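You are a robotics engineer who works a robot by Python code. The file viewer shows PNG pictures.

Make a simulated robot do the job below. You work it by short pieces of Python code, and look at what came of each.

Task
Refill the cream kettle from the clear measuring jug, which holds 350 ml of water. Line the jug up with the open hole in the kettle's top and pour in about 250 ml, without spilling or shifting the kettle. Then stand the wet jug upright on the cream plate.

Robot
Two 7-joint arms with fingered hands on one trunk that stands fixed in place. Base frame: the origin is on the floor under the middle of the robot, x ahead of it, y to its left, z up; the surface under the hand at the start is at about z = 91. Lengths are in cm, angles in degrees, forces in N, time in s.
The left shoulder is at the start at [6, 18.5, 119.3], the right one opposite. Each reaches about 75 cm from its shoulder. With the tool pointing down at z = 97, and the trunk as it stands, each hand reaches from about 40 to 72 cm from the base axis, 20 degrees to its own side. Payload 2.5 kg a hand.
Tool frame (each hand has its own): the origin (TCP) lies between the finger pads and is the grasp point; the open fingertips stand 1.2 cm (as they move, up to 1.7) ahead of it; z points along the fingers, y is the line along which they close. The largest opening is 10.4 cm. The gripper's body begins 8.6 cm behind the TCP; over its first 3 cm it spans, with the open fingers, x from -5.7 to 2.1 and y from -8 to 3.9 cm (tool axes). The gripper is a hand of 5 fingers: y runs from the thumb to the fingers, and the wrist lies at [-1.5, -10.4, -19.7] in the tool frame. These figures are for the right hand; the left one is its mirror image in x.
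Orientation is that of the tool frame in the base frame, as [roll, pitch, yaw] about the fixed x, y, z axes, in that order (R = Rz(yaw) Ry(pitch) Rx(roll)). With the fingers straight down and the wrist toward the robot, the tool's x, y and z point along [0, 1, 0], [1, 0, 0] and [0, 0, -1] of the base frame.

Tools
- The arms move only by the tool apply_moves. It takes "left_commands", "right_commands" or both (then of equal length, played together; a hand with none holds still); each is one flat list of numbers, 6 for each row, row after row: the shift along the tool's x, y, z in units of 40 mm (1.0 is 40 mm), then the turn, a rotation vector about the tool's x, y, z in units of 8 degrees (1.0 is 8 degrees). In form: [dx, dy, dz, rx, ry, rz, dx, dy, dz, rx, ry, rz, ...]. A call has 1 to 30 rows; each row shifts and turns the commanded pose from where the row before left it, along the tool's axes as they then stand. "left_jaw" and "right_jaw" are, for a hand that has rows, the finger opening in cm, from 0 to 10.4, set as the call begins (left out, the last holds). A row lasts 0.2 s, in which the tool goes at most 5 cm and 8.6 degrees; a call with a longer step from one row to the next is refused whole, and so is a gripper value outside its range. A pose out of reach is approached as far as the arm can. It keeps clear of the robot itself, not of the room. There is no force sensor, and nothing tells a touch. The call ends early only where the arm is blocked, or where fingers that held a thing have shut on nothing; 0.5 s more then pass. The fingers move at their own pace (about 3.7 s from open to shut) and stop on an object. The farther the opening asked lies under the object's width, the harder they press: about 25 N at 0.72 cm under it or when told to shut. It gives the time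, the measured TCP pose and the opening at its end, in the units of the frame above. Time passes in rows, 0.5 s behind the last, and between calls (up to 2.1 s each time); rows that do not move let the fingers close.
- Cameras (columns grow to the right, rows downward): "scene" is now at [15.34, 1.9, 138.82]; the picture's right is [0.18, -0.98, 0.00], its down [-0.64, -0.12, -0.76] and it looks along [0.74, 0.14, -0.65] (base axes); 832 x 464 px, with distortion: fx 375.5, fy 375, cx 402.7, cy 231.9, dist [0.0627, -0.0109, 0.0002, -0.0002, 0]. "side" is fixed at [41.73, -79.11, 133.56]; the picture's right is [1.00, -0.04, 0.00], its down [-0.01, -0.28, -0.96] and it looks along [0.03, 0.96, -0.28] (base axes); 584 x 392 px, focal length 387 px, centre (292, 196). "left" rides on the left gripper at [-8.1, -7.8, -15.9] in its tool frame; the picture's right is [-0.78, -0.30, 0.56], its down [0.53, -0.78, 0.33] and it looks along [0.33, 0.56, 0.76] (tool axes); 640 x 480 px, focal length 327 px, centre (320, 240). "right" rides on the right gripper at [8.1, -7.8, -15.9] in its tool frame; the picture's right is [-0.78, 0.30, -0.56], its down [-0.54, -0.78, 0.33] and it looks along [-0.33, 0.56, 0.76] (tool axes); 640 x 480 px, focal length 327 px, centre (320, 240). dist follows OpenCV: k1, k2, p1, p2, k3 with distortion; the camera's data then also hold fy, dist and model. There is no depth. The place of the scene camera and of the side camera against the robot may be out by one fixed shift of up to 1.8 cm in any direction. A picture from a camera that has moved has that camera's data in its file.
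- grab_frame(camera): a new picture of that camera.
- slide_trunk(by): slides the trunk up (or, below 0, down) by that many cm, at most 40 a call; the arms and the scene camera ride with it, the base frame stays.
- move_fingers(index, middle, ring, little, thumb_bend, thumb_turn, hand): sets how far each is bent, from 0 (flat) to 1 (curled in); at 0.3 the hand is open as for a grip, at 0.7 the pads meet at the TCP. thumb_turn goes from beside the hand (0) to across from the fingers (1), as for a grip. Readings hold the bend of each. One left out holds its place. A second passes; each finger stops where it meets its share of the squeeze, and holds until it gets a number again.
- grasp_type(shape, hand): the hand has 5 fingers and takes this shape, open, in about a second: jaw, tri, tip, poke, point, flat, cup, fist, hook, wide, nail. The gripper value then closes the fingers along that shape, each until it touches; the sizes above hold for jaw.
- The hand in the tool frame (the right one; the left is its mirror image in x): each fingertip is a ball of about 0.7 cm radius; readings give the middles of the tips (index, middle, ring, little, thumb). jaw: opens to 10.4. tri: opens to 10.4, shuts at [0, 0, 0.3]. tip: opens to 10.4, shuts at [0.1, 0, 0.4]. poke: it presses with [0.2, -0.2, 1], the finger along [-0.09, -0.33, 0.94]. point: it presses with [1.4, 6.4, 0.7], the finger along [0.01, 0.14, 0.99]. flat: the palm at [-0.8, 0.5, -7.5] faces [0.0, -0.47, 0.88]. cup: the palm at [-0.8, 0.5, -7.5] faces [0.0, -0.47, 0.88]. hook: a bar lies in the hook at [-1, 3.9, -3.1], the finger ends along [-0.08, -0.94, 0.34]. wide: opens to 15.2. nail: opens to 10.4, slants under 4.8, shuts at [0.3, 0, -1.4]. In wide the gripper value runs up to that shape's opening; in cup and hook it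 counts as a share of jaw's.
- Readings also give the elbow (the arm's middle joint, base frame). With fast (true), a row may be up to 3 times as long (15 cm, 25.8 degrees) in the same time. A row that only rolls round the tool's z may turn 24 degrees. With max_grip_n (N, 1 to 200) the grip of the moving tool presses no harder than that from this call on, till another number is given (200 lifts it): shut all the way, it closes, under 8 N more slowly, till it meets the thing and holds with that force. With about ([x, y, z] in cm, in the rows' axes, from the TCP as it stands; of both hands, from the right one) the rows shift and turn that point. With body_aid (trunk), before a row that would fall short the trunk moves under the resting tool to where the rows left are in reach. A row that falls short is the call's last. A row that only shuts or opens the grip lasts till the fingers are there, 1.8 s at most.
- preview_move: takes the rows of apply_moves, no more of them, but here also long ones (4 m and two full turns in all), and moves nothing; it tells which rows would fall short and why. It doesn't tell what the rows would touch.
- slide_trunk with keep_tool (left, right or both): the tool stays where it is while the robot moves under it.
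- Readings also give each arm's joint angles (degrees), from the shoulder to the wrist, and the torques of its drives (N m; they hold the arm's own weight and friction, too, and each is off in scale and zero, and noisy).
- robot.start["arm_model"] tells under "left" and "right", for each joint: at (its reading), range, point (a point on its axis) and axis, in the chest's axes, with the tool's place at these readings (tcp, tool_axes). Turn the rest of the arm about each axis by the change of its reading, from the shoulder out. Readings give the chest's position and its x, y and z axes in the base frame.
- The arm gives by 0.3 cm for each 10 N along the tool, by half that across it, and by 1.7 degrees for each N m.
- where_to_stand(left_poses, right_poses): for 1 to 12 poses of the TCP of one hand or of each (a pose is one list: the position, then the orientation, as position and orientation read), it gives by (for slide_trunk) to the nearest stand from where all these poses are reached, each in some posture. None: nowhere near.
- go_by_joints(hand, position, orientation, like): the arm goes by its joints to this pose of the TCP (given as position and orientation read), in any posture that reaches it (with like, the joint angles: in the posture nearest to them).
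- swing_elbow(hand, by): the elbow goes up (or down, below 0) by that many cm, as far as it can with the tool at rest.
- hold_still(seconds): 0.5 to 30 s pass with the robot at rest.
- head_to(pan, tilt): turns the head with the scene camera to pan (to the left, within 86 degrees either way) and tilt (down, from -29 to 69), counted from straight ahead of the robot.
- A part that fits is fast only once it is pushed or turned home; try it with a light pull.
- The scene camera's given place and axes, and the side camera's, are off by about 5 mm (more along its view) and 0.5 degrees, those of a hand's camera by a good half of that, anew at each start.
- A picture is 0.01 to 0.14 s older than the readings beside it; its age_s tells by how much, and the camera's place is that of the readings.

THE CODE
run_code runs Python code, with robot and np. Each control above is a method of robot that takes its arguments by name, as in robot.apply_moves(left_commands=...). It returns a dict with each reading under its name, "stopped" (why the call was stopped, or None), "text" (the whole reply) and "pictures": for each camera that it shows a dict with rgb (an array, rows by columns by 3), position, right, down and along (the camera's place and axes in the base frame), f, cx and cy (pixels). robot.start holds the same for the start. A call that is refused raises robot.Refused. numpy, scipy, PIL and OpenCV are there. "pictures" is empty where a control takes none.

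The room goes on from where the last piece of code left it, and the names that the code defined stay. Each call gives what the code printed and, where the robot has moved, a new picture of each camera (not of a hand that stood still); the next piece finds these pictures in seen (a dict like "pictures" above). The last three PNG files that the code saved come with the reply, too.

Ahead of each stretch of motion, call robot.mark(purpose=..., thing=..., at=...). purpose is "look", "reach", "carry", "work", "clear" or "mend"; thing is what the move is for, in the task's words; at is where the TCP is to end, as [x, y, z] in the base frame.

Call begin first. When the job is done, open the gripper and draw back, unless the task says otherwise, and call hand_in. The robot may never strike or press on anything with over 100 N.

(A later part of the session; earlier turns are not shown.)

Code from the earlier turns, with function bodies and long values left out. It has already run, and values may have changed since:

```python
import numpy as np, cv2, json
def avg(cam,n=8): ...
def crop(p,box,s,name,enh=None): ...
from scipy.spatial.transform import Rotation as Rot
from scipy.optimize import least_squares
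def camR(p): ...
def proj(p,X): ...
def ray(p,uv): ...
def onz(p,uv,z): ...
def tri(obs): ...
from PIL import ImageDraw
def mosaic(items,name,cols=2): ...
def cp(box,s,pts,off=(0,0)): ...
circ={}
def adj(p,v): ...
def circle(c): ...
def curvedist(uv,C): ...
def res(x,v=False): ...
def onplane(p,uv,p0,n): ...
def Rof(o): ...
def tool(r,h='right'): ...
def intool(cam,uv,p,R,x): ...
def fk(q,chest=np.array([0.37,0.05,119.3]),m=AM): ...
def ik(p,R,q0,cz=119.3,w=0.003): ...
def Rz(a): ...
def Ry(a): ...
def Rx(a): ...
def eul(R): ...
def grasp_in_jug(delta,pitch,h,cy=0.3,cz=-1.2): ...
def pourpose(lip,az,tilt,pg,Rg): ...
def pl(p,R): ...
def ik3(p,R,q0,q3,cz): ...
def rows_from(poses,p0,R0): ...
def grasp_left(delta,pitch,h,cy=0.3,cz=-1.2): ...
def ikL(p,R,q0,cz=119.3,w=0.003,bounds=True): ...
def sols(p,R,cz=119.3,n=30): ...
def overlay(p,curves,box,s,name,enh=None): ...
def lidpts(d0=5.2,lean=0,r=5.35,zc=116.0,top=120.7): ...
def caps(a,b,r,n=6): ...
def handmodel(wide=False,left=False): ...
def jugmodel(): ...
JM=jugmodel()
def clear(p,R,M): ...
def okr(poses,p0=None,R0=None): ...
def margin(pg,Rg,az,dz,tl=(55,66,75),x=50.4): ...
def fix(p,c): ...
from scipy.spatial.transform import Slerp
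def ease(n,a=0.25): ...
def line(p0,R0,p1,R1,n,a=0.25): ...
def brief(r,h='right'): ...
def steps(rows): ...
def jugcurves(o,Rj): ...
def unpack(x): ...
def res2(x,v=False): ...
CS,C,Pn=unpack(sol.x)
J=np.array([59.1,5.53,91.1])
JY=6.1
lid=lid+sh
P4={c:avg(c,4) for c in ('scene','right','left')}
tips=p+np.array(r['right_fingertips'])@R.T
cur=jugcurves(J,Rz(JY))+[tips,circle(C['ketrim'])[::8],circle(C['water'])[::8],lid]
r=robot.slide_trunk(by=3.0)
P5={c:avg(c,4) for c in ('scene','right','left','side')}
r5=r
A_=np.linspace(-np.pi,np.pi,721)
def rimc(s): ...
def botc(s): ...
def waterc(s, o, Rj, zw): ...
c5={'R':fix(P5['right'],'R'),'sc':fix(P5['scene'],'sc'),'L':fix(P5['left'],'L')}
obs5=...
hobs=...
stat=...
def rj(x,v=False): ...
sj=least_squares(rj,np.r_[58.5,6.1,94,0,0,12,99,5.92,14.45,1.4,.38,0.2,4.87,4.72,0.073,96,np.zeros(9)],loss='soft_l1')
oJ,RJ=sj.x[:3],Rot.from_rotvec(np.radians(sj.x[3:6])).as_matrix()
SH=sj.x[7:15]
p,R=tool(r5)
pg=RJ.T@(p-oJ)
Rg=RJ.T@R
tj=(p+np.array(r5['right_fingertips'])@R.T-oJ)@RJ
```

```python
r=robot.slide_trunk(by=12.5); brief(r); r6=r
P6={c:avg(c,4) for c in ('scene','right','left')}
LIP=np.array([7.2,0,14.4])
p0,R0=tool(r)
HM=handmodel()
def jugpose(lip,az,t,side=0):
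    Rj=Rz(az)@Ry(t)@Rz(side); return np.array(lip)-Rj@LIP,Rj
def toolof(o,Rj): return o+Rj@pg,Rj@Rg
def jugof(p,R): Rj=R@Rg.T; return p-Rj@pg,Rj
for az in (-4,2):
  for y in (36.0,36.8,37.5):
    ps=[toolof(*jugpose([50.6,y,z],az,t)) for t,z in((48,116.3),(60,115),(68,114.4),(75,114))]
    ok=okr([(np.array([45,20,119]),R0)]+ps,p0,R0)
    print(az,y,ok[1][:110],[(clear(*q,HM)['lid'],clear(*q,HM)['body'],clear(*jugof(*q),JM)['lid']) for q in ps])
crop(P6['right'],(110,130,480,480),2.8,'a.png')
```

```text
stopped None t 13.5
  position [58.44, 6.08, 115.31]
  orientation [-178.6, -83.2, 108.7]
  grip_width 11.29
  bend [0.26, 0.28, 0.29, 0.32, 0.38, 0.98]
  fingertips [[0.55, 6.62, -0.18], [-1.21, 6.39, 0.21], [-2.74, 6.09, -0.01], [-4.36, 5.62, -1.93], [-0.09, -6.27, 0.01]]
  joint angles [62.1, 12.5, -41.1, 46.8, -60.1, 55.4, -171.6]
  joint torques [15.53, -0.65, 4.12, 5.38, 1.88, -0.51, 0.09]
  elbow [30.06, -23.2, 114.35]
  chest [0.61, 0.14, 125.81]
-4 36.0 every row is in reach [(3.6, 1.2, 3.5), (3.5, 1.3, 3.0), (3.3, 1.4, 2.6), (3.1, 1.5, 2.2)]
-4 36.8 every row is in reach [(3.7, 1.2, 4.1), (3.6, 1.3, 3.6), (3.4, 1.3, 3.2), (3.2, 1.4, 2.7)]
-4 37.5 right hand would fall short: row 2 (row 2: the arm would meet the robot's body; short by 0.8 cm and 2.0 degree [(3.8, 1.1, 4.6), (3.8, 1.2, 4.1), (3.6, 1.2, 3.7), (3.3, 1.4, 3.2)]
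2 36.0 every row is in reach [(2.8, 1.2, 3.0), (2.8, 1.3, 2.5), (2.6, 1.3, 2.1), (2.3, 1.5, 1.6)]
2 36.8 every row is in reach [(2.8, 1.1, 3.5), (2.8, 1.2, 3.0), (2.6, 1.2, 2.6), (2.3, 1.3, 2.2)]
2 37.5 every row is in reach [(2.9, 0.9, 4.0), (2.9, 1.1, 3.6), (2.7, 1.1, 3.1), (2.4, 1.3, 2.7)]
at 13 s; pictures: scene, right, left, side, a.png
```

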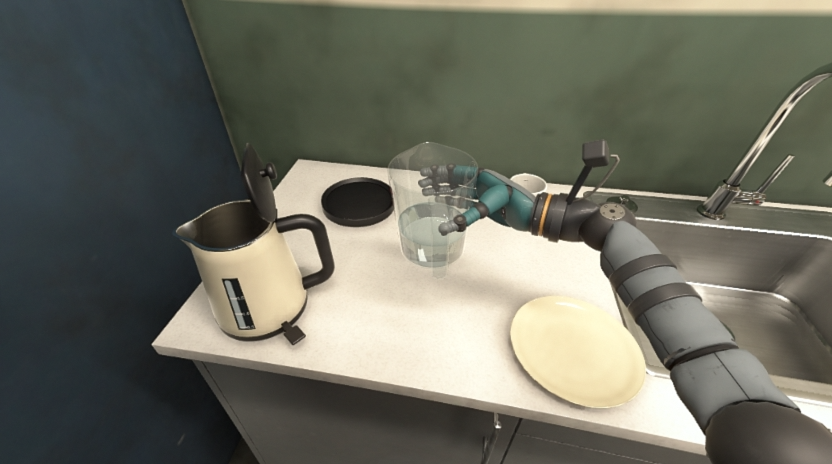

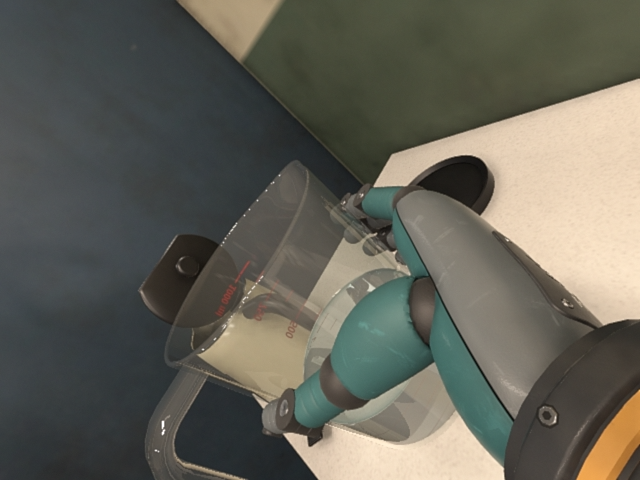

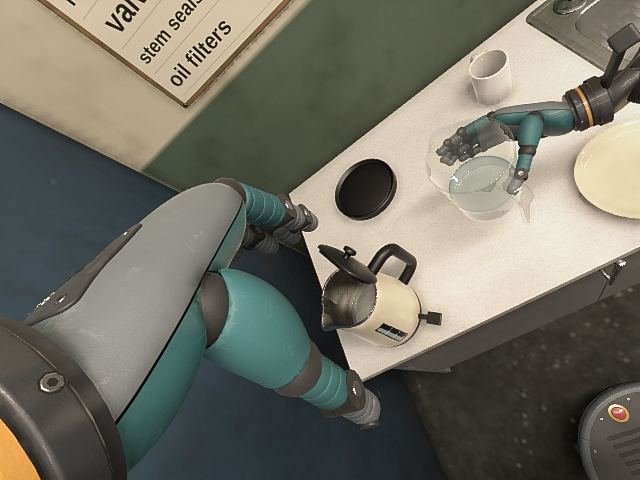

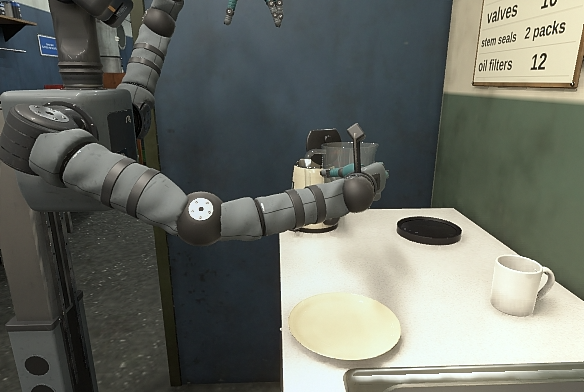

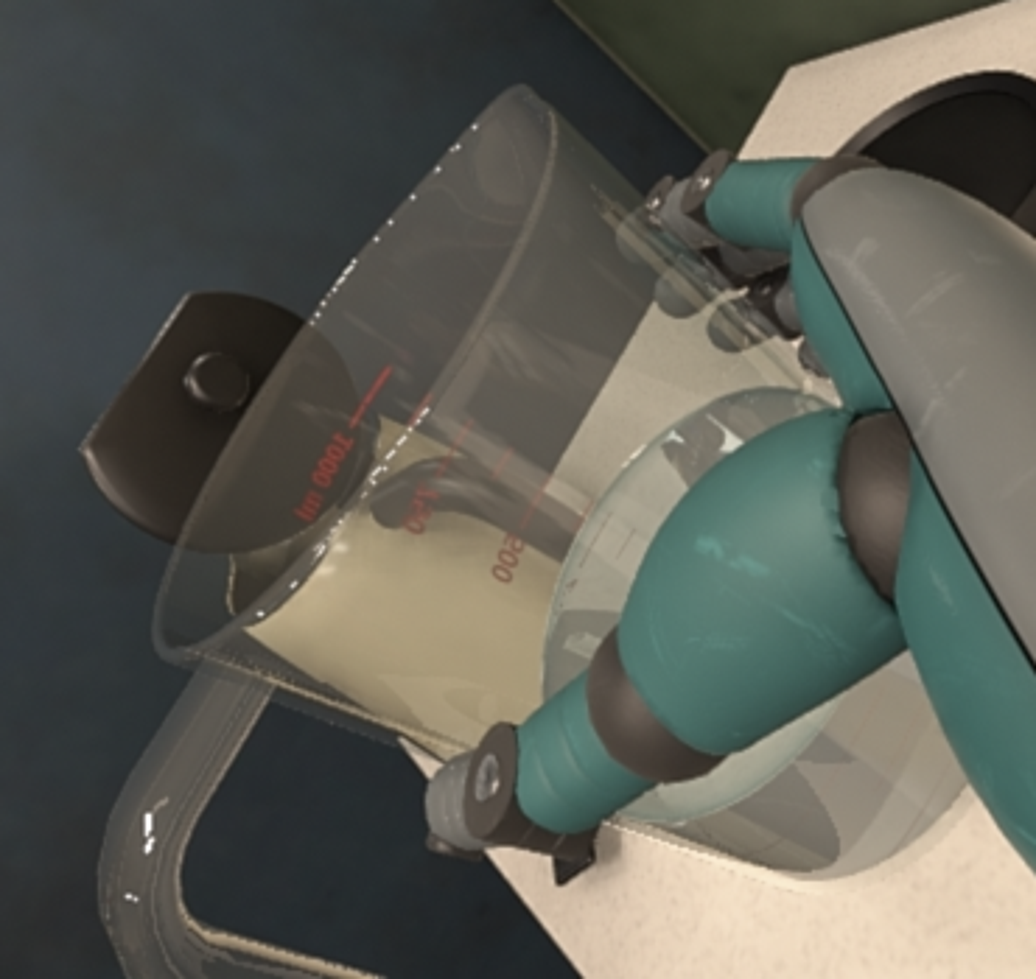

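```python
def bez(P,s):
    P=[np.array(q,float) for q in P]
    while len(P)>1: P=[a*(1-s)+b*s for a,b in zip(P[:-1],P[1:])]
    return P[0]
def sm(x): x=np.clip(x,0,1); return x*x*(3-2*x)
AZ=-1
p0,R0=tool(r6)
pE,RE=toolof(*jugpose([49.6,36.2,119.0],AZ,42)); print(pE)
sl=Slerp([0,1],Rot.from_matrix([R0,Rz(AZ)@Rg]))
carry=[]
for s in ease(24,0.35):
    p=bez([p0,p0+[-10,7,3],pE+[-2.5,-14,0.5],pE],s)
    t=42*np.clip((s-0.2)/0.8,0,1)**1.5
    R=Rz(AZ)@Ry(t)@Rz(-AZ)@sl(min(1,s/0.7)).as_matrix()
    carry.append((p,R))
for q in carry[3::2]+[carry[-1]]: print(q[0],clear(*q,HM),min(clear(*jugof(*q),JM).values()))
def lipat(t): return np.array([np.interp(t,[42,50,60,75],[49.6,50.6,50.6,50.5]),36.2,np.interp(t,[42,50,55,60,68,75],[119,117,116.3,115.7,115.1,114.7])])
pour=[toolof(*jugpose(lipat(t),AZ,t)) for t in (46,50,55,60,68,75)]
for q in pour: print(q[0],clear(*q,HM),clear(*jugof(*q),JM))
print(steps(rows_from(carry,p0,R0)),okr(carry+pour,p0,R0))
```

```text
[ 40.48  36.26 119.59]
[ 56.48   7.48 115.88] {'lid': 19.9, 'body': 20.6, 'khandle': 14.4, 'switch': 27.1} 11.3
[ 54.17   9.21 116.52] {'lid': 17.7, 'body': 18.5, 'khandle': 12.6, 'switch': 25.5} 10.2
[ 51.07  11.78 117.31] {'lid': 14.4, 'body': 15.6, 'khandle': 10.6, 'switch': 23.6} 9.3
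[ 47.7   15.02 118.12] {'lid': 10.5, 'body': 12.4, 'khandle': 9.4, 'switch': 21.5} 7.5
[ 44.76  18.57 118.77] {'lid': 6.9, 'body': 9.5, 'khandle': 9.3, 'switch': 20.0} 5.4
[ 42.41  22.45 119.25] {'lid': 3.7, 'body': 7.1, 'khandle': 9.6, 'switch': 19.0} 4.1
[ 40.81  26.68 119.56] {'lid': 2.3, 'body': 5.3, 'khandle': 9.9, 'switch': 18.4} 2.4
[ 40.16  30.6  119.67] {'lid': 2.3, 'body': 4.1, 'khandle': 10.2, 'switch': 17.9} 1.7
[ 40.15  33.62 119.66] {'lid': 3.0, 'body': 3.4, 'khandle': 10.0, 'switch': 17.9} 3.1
[ 40.36  35.54 119.62] {'lid': 3.7, 'body': 3.1, 'khandle': 10.1, 'switch': 18.1} 4.1
[ 40.48  36.26 119.59] {'lid': 4.0, 'body': 3.1, 'khandle': 10.2, 'switch': 18.3} 4.4
[ 40.48  36.26 119.59] {'lid': 4.0, 'body': 3.1, 'khandle': 10.2, 'switch': 18.3} 4.4
[ 41.04  36.26 119.23] {'lid': 3.6, 'body': 2.5, 'khandle': 9.6, 'switch': 17.8} {'lid': 3.8, 'body': 5.1, 'khandle': 11.4, 'switch': 19.8}
[ 41.65  36.26 118.86] {'lid': 3.1, 'body': 1.9, 'khandle': 8.9, 'switch': 17.3} {'lid': 3.3, 'body': 4.4, 'khandle': 10.4, 'switch': 19.7}
[ 41.85  36.26 118.93] {'lid': 3.1, 'body': 2.0, 'khandle': 8.9, 'switch': 17.4} {'lid': 3.1, 'body': 4.2, 'khandle': 10.0, 'switch': 20.3}
[ 42.11  36.25 119.08] {'lid': 3.1, 'body': 1.9, 'khandle': 9.0, 'switch': 17.6} {'lid': 2.9, 'body': 4.1, 'khandle': 9.6, 'switch': 21.0}
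[ 42.61  36.24 119.63] {'lid': 2.9, 'body': 2.0, 'khandle': 9.2, 'switch': 18.3} {'lid': 2.5, 'body': 4.1, 'khandle': 9.2, 'switch': 22.2}
[ 43.17  36.23 120.17] {'lid': 2.7, 'body': 2.1, 'khandle': 9.4, 'switch': 19.1} {'lid': 2.1, 'body': 4.0, 'khandle': 9.0, 'switch': 22.8}
(24, np.float64(2.38), np.float64(3.97)) (True, 'every row is in reach')
at 13 s; pictures: scene, side
```

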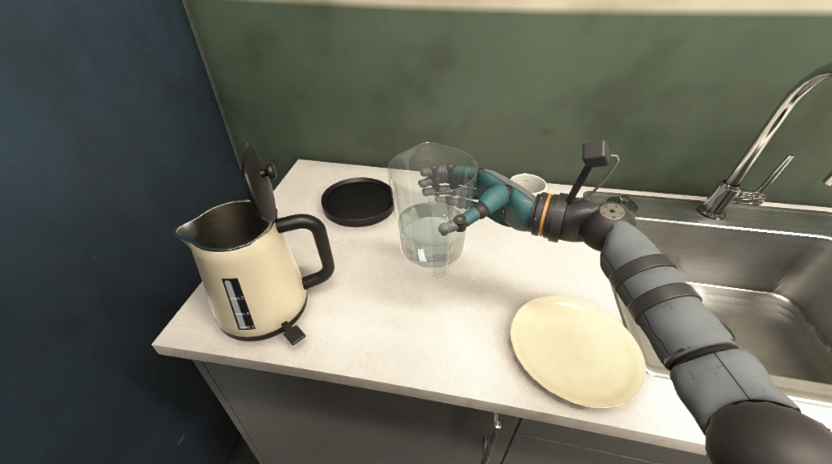

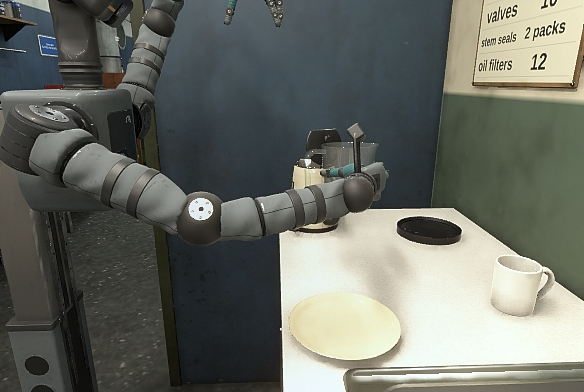

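```python
pE,RE=toolof(*jugpose([49.0,36.2,119.3],AZ,42))
carry=[]
for s in ease(27,0.35):
    p=bez([p0,p0+[-12,7,3],pE+[-8,-12,1],pE],s)
    t=42*np.clip((s-0.2)/0.8,0,1)**1.5
    R=Rz(AZ)@Ry(t)@Rz(-AZ)@sl(min(1,s/0.7)).as_matrix()
    carry.append((p,R))
cl=[min(min(clear(*q,HM).values()),min(clear(*jugof(*q),JM).values())) for q in carry]; print(cl)
ok=okr(carry+pour[1::2],p0,R0); print(steps(rows_from(carry,p0,R0)),ok)
if ok[0] and min(cl)>3:
    robot.mark(purpose='carry',thing='clear measuring jug',at=[round(float(v),1) for v in pE])
    r=robot.apply_moves(right_commands=rows_from(carry,p0,R0)); brief(r); r7=r
    P7={c:avg(c,4) for c in ('scene','right','left','side')}
    p,R=tool(r); o,Rj=jugof(p,R); print('lip',o+Rj@LIP,eul(Rj))
    cur=[o+rimc(SH)[::6]@Rj.T,o+botc(SH)[::8]@Rj.T,jugcurves(o,Rj)[2],circle(C['ketrim'])[::8],lid]
    overlay(fix(P7['right'],'R'),cur,(100,20,560,480),2.2,'a.png')
    overlay(fix(P7['scene'],'sc'),cur,(20,130,320,370),3.5,'b.png')
    overlay(fix(P7['side'],'sd'),cur,(235,80,365,200),8,'c.png')
```

```text
[12.4, 12.2, 11.9, 11.6, 11.1, 10.7, 10.4, 10.1, 10.1, 9.0, 8.0, 7.4, 7.0, 6.3, 5.6, 5.4, 5.2, 4.8, 4.3, 4.2, 4.2, 4.4, 4.6, 4.2, 4.0, 3.8, 3.8]
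(27, np.float64(2.48), np.float64(3.54)) (True, 'every row is in reach')
stopped None t 19.8
  position [39.67, 36.21, 120.02]
  orientation [-87.2, -49.7, 6.4]
  grip_width 11.16
  bend [0.26, 0.28, 0.29, 0.32, 0.38, 0.97]
  fingertips [[0.55, 6.62, -0.18], [-1.27, 6.28, 0.2], [-2.79, 6.12, -0.08], [-4.36, 5.62, -1.93], [-0.02, -6.35, 0.01]]
  joint angles [74.3, -14.6, -75.2, 78.3, -138.0, 40.5, -25.2]
  joint torques [10.3, -2.44, 6.61, 3.24, -0.64, -1.94, 0.13]
  elbow [30.45, -9.84, 119.2]
  chest [0.37, 0.27, 125.81]
lip [ 48.79  36.17 119.46] [ 0.06 41.82 -0.8 ]
at 20 s; pictures: scene, right, side, a.png, b.png, c.png
```

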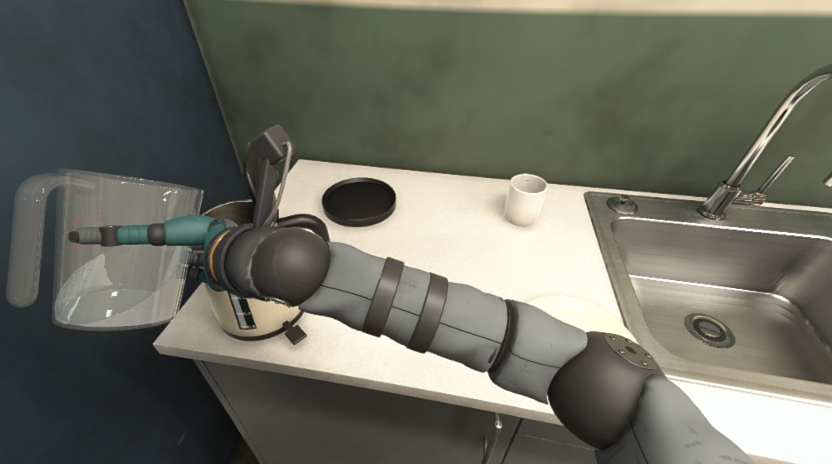

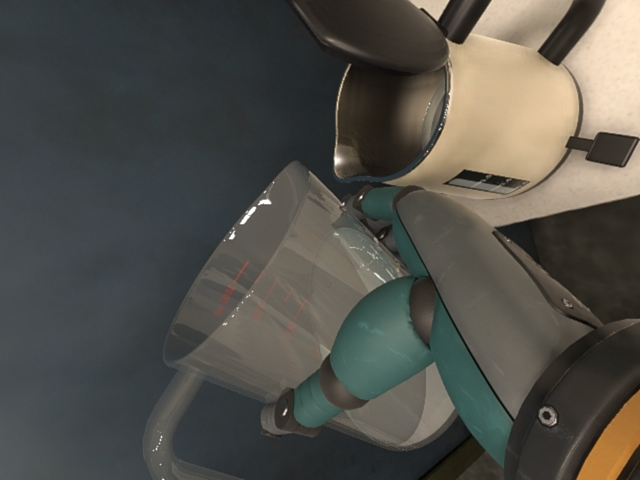

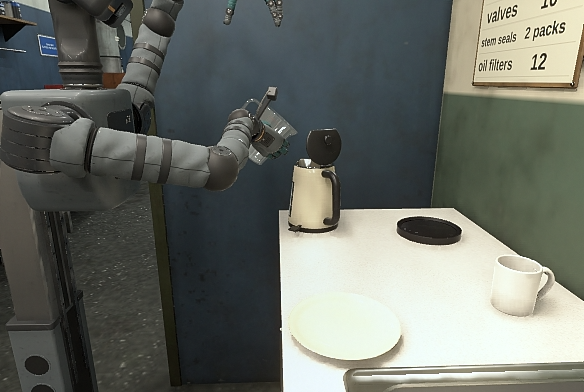

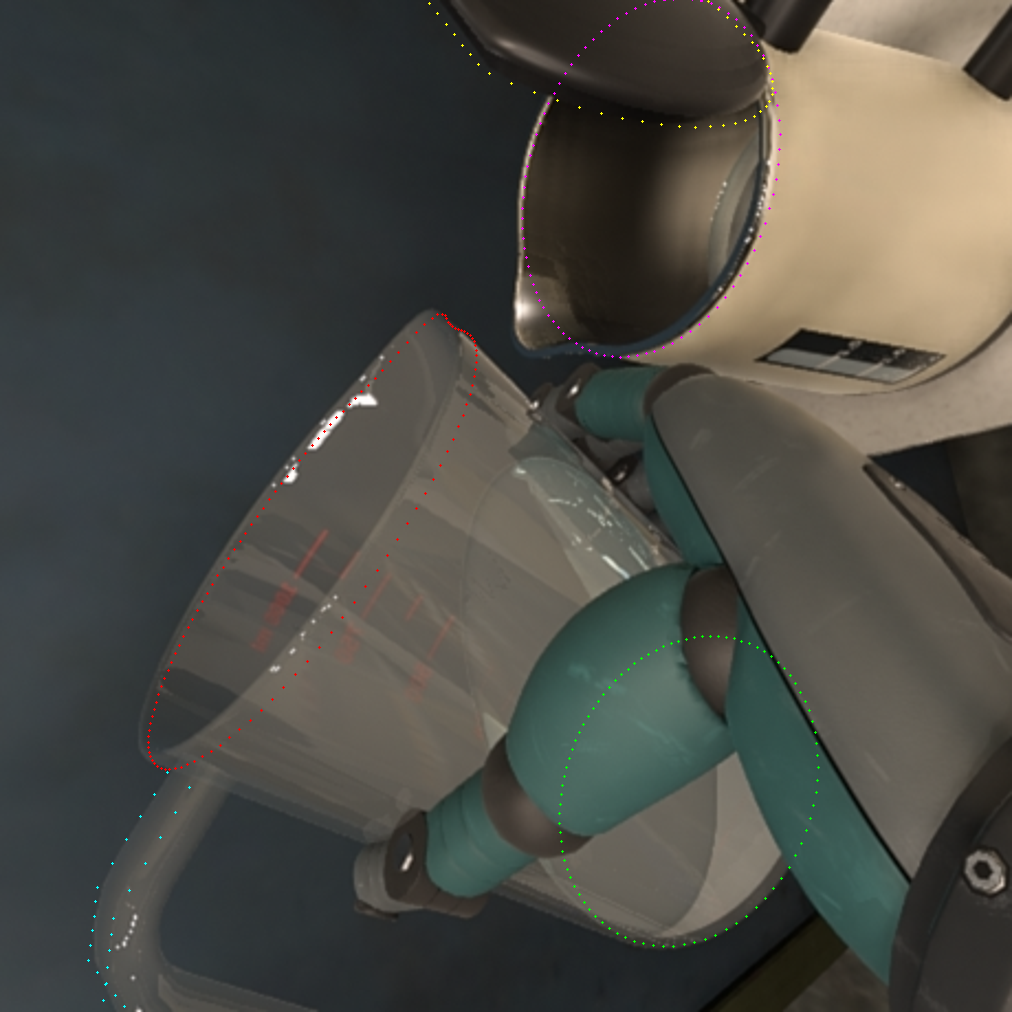

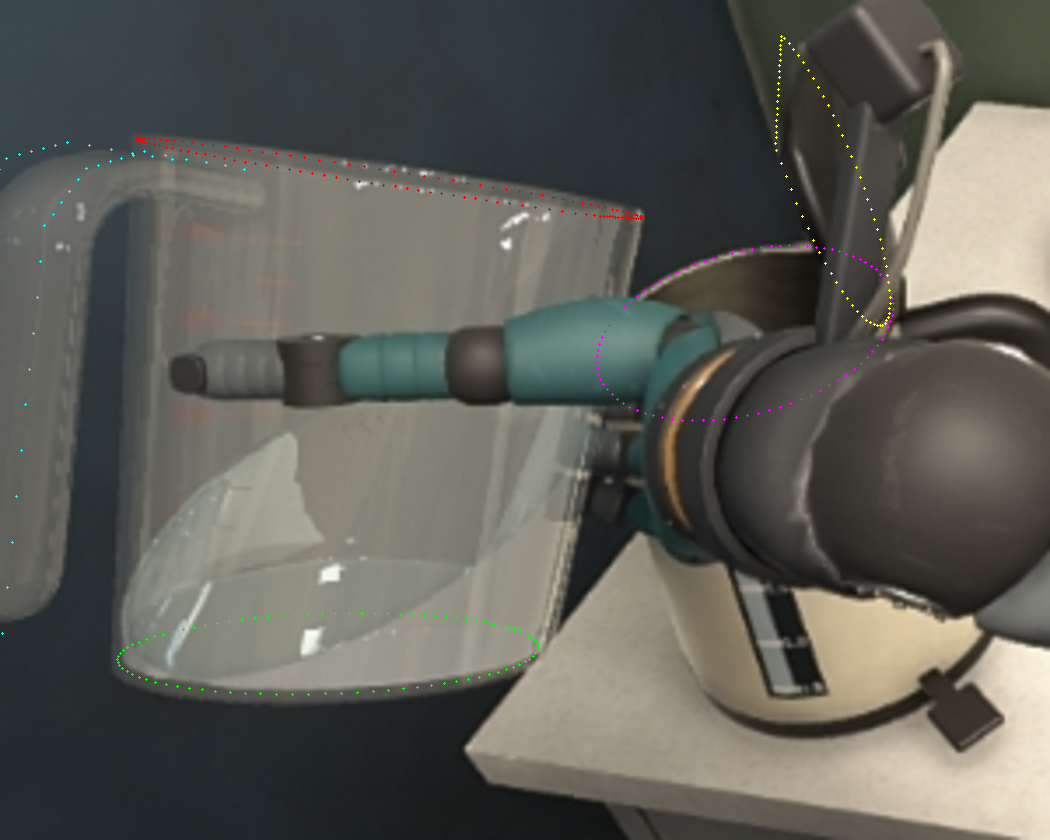

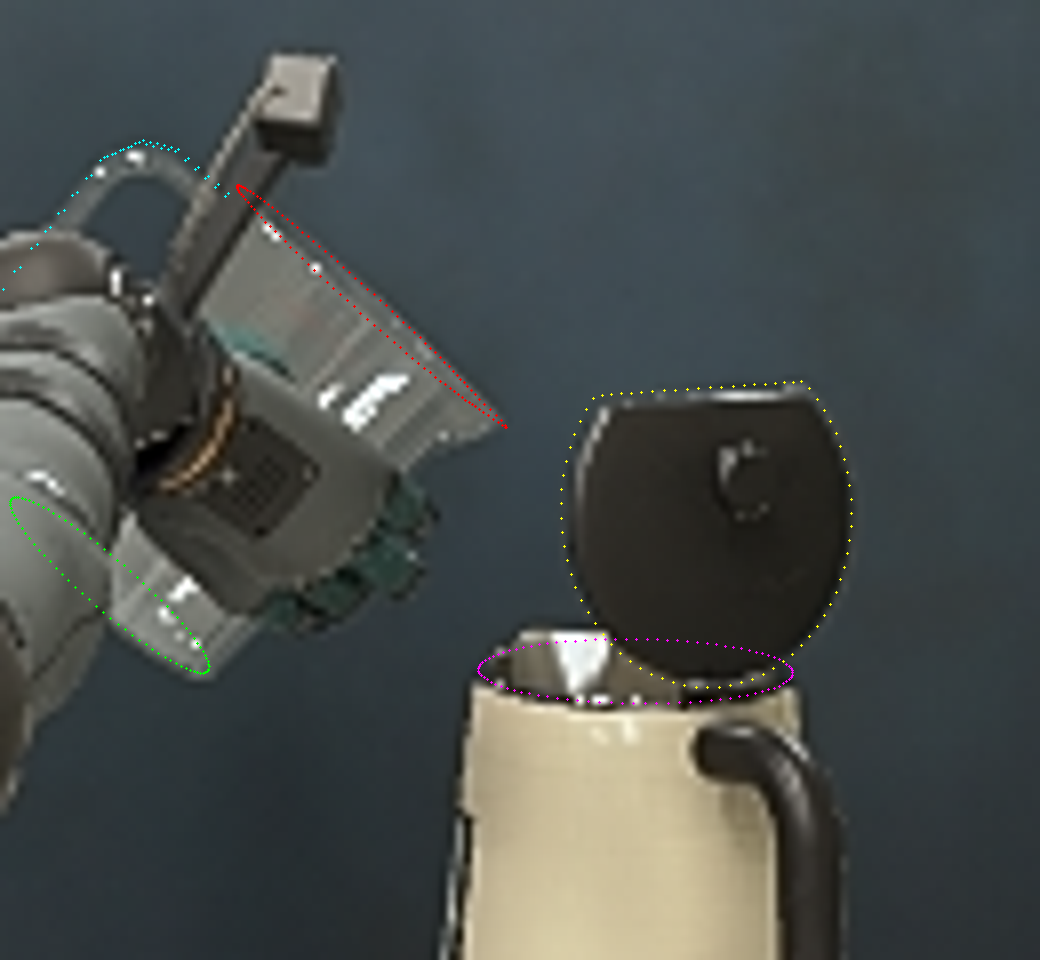

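```python
r0w,kw=SH[6],SH[7]; hw=sj.x[15]-J[2]
from scipy.optimize import brentq
hb=brentq(lambda h:np.pi*((r0w+kw*hw)**3-(r0w+kw*h)**3)/(3*kw)-350,-1,2); print('floor',hb)
hs=np.linspace(hb,14.4,400)
def vol(o,Rj,zw):
    n=Rj[2]; s=max(np.hypot(n[0],n[1]),1e-6); rr=r0w+kw*hs
    d=np.clip((zw-o[2]-n[2]*hs)/s/rr,-1,1)
    return np.trapezoid(rr**2*(np.arccos(-d)+d*np.sqrt(1-d*d)),hs)
def level(o,Rj,V): return brentq(lambda z:vol(o,Rj,z)-V,o[2]-10,o[2]+20)
def wline(o,Rj,zw):
    u=np.c_[np.cos(A_),np.sin(A_),0*A_]; n=Rj[2]
    h=(zw-o[2]-r0w*(u@n))/(kw*(u@n)+n[2]); W=u*(r0w+kw*h)[:,None]+np.outer(h,[0,0,1]); m=(h>=hb)&(h<=14.4); W2=W[m]
    if (h<hb).any(): W2=np.vstack([W2,np.linspace(W2[-1],W2[0],120)[1:]])
    return o+W2@Rj.T
for t in range(50,80,2):
    o_,R_=jugpose([0,0,0],0,t); print(t,[round(vol(o_,R_,(o_+R_@[lr,0,14.4])[2])) for lr in (5.8,6.5,7.0,7.2)],end=';')
p,R=tool(r7); o,Rj=jugof(p,R)
cur=[wline(o,Rj,level(o,Rj,V))[::10] for V in (350,300)]
overlay(fix(P7['scene'],'sc'),cur,(40,160,220,340),5.5,'a.png')
overlay(fix(P7['right'],'R'),cur,(230,140,480,460),3.2,'b.png')
```

```text
floor 0.23797326253362724
50 [597, 524, 472, 452];52 [556, 478, 425, 404];54 [512, 431, 377, 356];56 [466, 385, 331, 310];58 [421, 339, 286, 267];60 [377, 296, 244, 225];62 [334, 255, 205, 187];64 [292, 216, 169, 152];66 [253, 179, 135, 119];68 [216, 145, 104, 90];70 [180, 114, 77, 64];72 [147, 85, 53, 42];74 [116, 60, 32, 24];76 [88, 38, 16, 11];78 [63, 20, 5, 2];
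at 20 s; pictures: a.png, b.png
```

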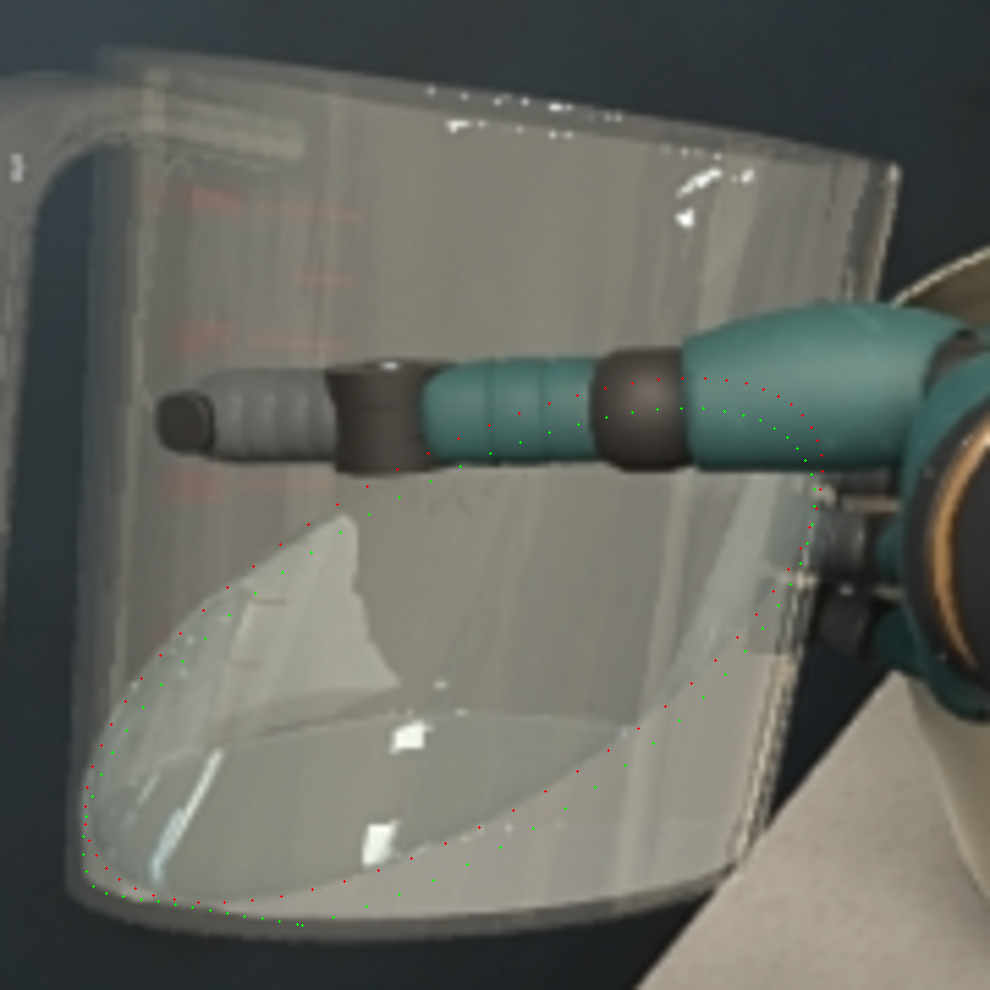

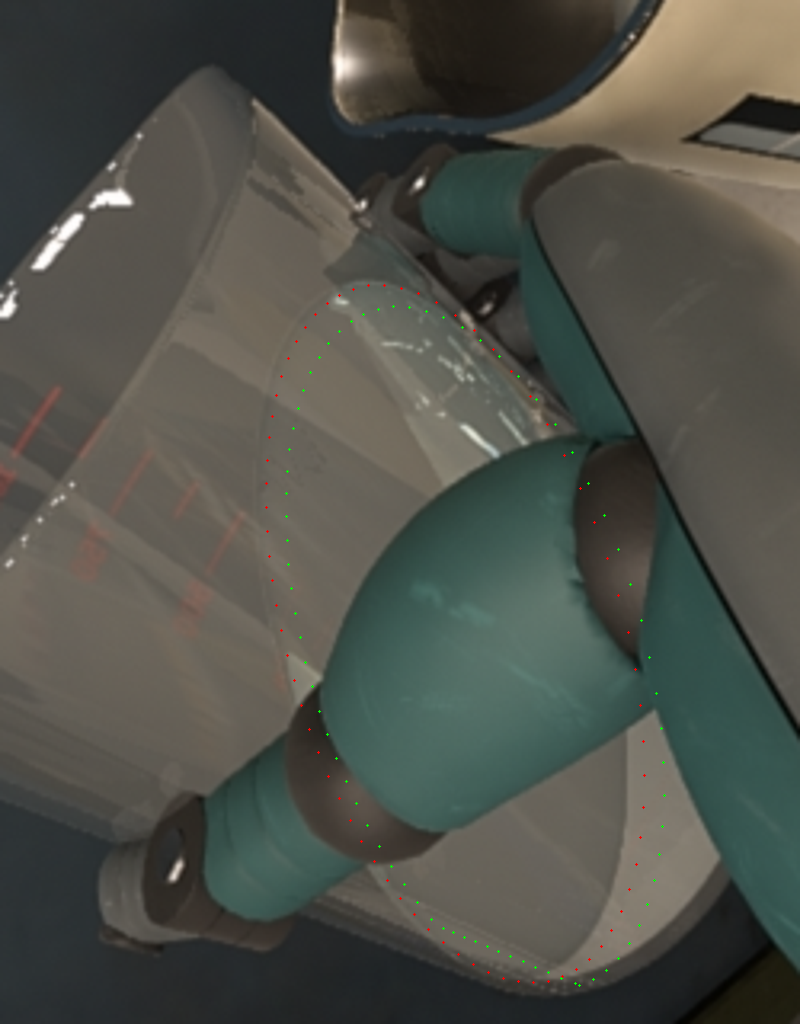

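```python
sd7=fix(P7['side'],'sd')
im=crop(sd7,(255,120,315,180),14,'a.png'); d=ImageDraw.Draw(im)
W=p+HM[:,:3]@R.T; uv=(proj(sd7,W)-[255,120])*14; dep=(W-sd7['position'])@sd7['along']
for u,rr_,z in zip(uv,HM[:,3],dep):
    if rr_<1.2:
        q=rr_*sd7['f']/z*14; d.ellipse([u[0]-q,u[1]-q,u[0]+q,u[1]+q],outline='red')
im.save('a.png')
```

```text
at 20 s; pictures: a.png
```

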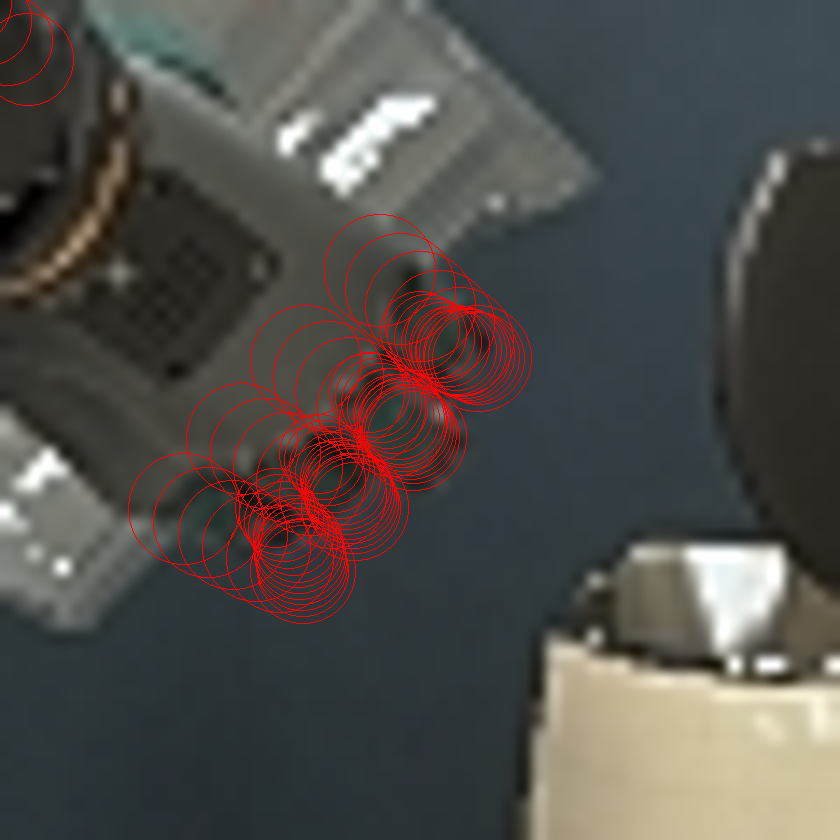

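```python
def lipat(t): return np.array([np.interp(t,[42,50,60,75],[49.0,50.8,50.9,50.8]),36.1,np.interp(t,[42,50,55,60,68,75],[119.3,117,116.2,115.6,115.0,114.6])])
ts=[42.6,44,45.8,47.6,49.2,50.6,51.8,52.8,53.6,54.3]+list(np.arange(54.9,61.01,0.55))+[61.2]
path=[toolof(*jugpose(lipat(t),AZ,t)) for t in ts]
p0,R0=tool(r7)
cl=[min(min(clear(*q,HM).values()),min(clear(*jugof(*q),JM).values())) for q in path]; print(cl)
ok=okr(path+[toolof(*jugpose(lipat(t),AZ,t)) for t in (68,75)],p0,R0); print(ok,steps(rows_from(path,p0,R0)))
def look(r,Vs,n=4):
    Pq={c:avg(c,n) for c in ('scene','right','side')}
    p,R=tool(r); o,Rj=jugof(p,R); print('lip',o+Rj@LIP,'tilt',np.degrees(np.arccos(Rj[2,2])),'side',np.degrees(np.arcsin(Rj[2,1])))
    cur=[wline(o,Rj,level(o,Rj,V))[::10] for V in Vs]
    overlay(fix(Pq['scene'],'sc'),cur+[o+botc(SH)[::12]@Rj.T],(50,160,230,340),5.5,'a.png')
    overlay(fix(Pq['right'],'R'),cur,(160,40,520,460),2.5,'b.png')
    crop(Pq['side'],(235,80,365,200),7,'c.png')
    return Pq
if ok[0]:
    robot.mark(purpose='work',thing='pour water from the jug into the cream kettle',at=[round(float(v),1) for v in path[-1][0]])
    r=robot.apply_moves(right_commands=rows_from(path,p0,R0)); brief(r); r8=r
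    P8=look(r,(350,300,250,200))
```

```text
[3.6, 3.3, 2.8, 2.4, 2.0, 1.8, 1.7, 1.7, 1.7, 1.7, 1.7, 1.7, 1.7, 1.8, 1.8, 1.8, 1.8, 1.8, 1.8, 1.8, 1.8, 1.8, 1.8]
(True, 'every row is in reach') (23, np.float64(0.5), np.float64(1.8))
stopped None t 25.1
  position [42.39, 36.26, 118.93]
  orientation [-84.3, -30.3, 4.3]
  grip_width 11.16
  bend [0.26, 0.28, 0.29, 0.32, 0.38, 0.97]
  fingertips [[0.55, 6.62, -0.18], [-1.27, 6.28, 0.2], [-2.79, 6.12, -0.08], [-4.36, 5.62, -1.93], [-0.02, -6.35, 0.01]]
  joint angles [88.2, -14.5, -87.9, 65.6, -98.0, 28.3, -28.5]
  joint torques [12.19, -0.06, 6.64, 0.64, -0.11, -2.14, 0.05]
  elbow [31.64, -9.47, 124.88]
  chest [0.38, 0.26, 125.83]
lip [ 50.8   36.2  115.35] tilt 61.34070873143769 side 0.13278588124914403
at 31 s; pictures: scene, right, side, a.png, b.png, c.png
```

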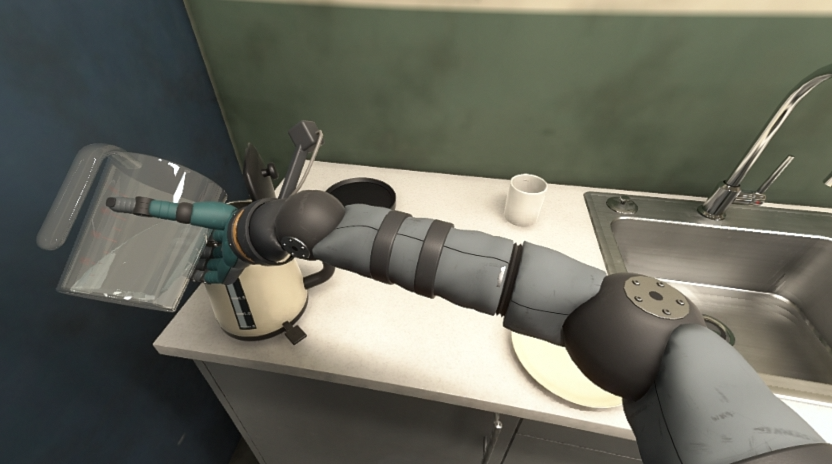

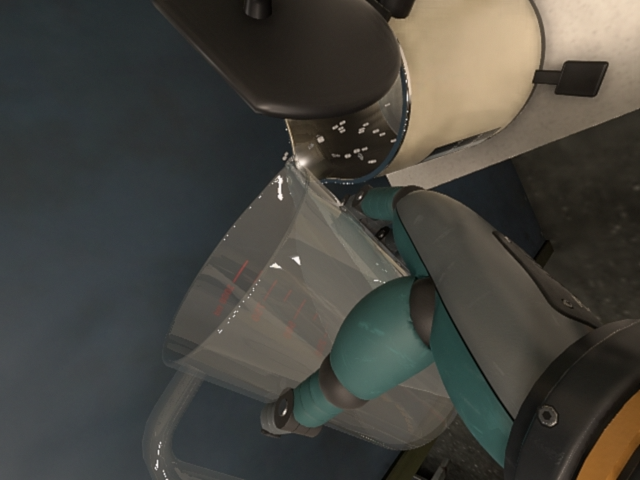

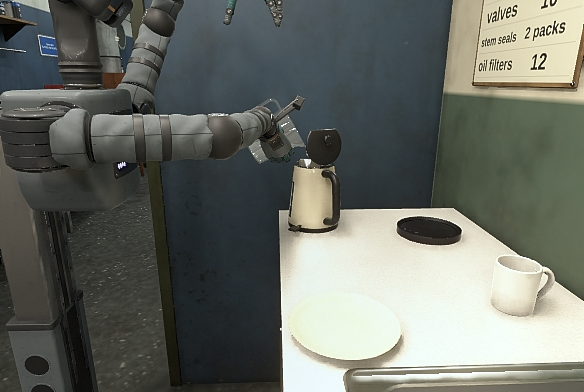

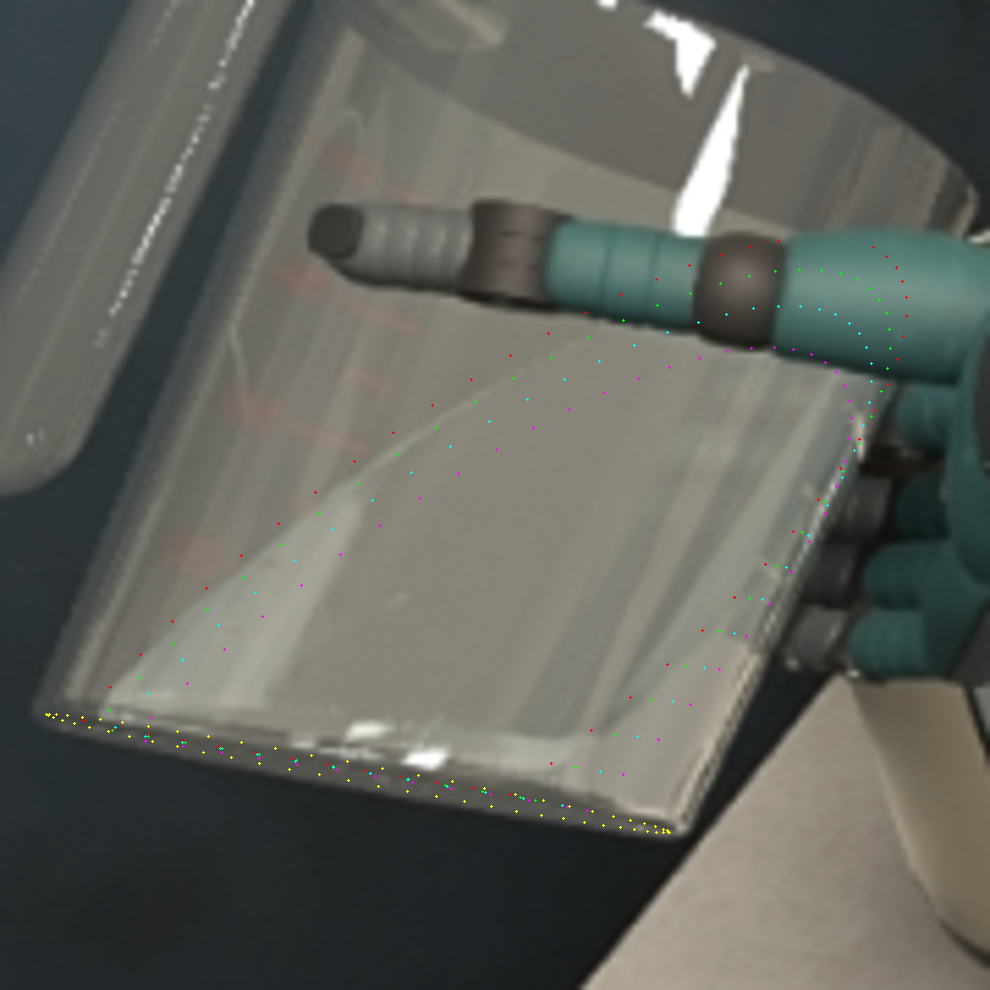

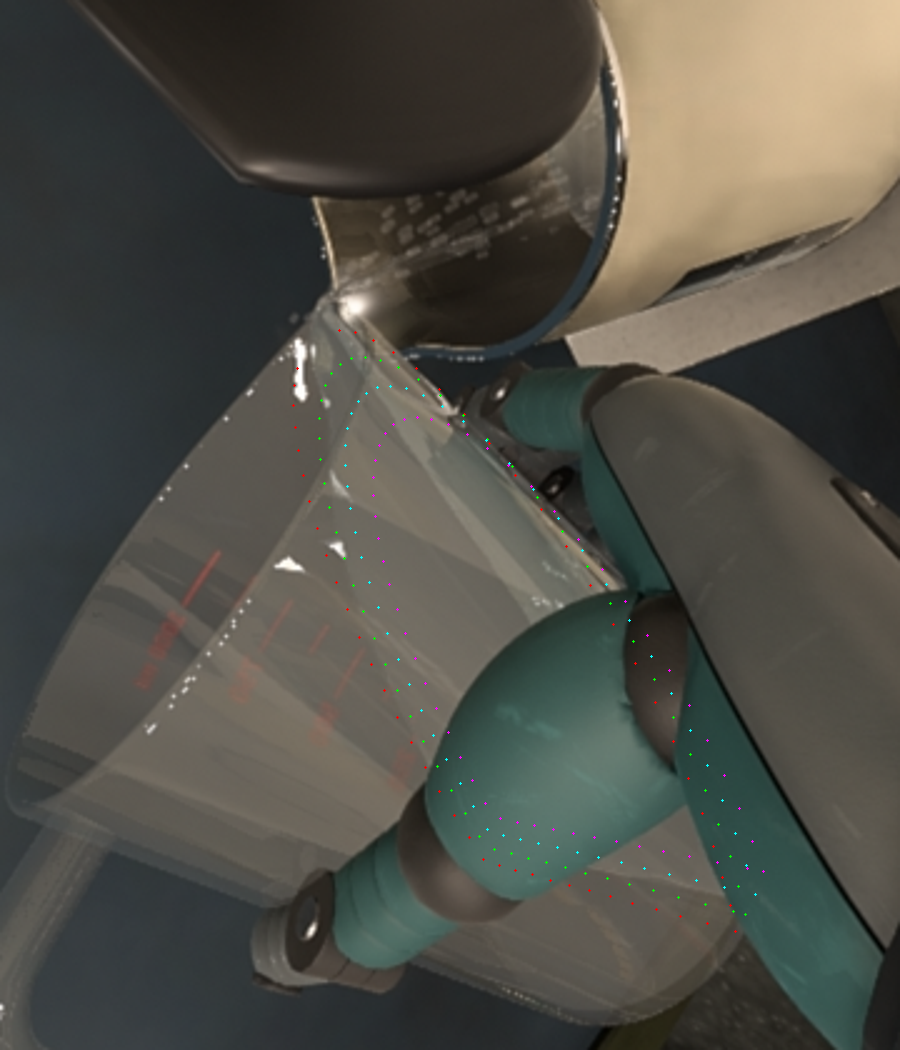

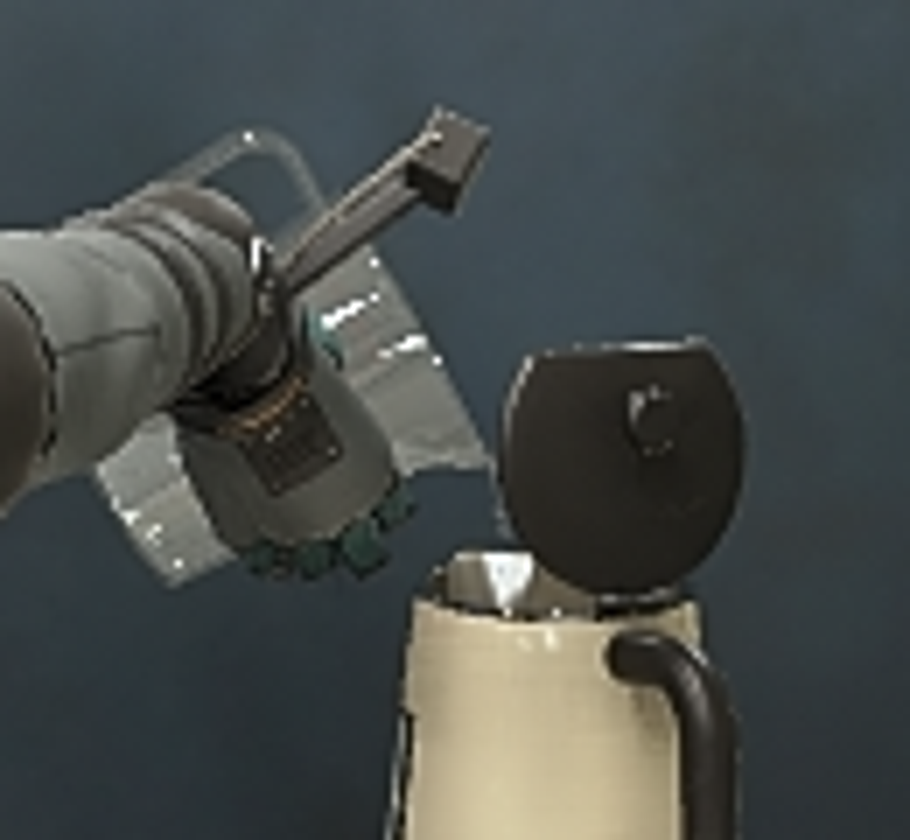

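```python
f=robot.grab_frame(camera='scene'); print({k:v for k,v in f.items() if k not in('pictures',)})
P9=look(r8,(350,300,250,200),n=1)
```

```text
{'stopped': None, 'text': 'taken', 'taken': ''}
lip [ 50.8   36.2  115.35] tilt 61.34070873143769 side 0.13278588124914403
at 35 s; pictures: a.png, b.png, c.png
```

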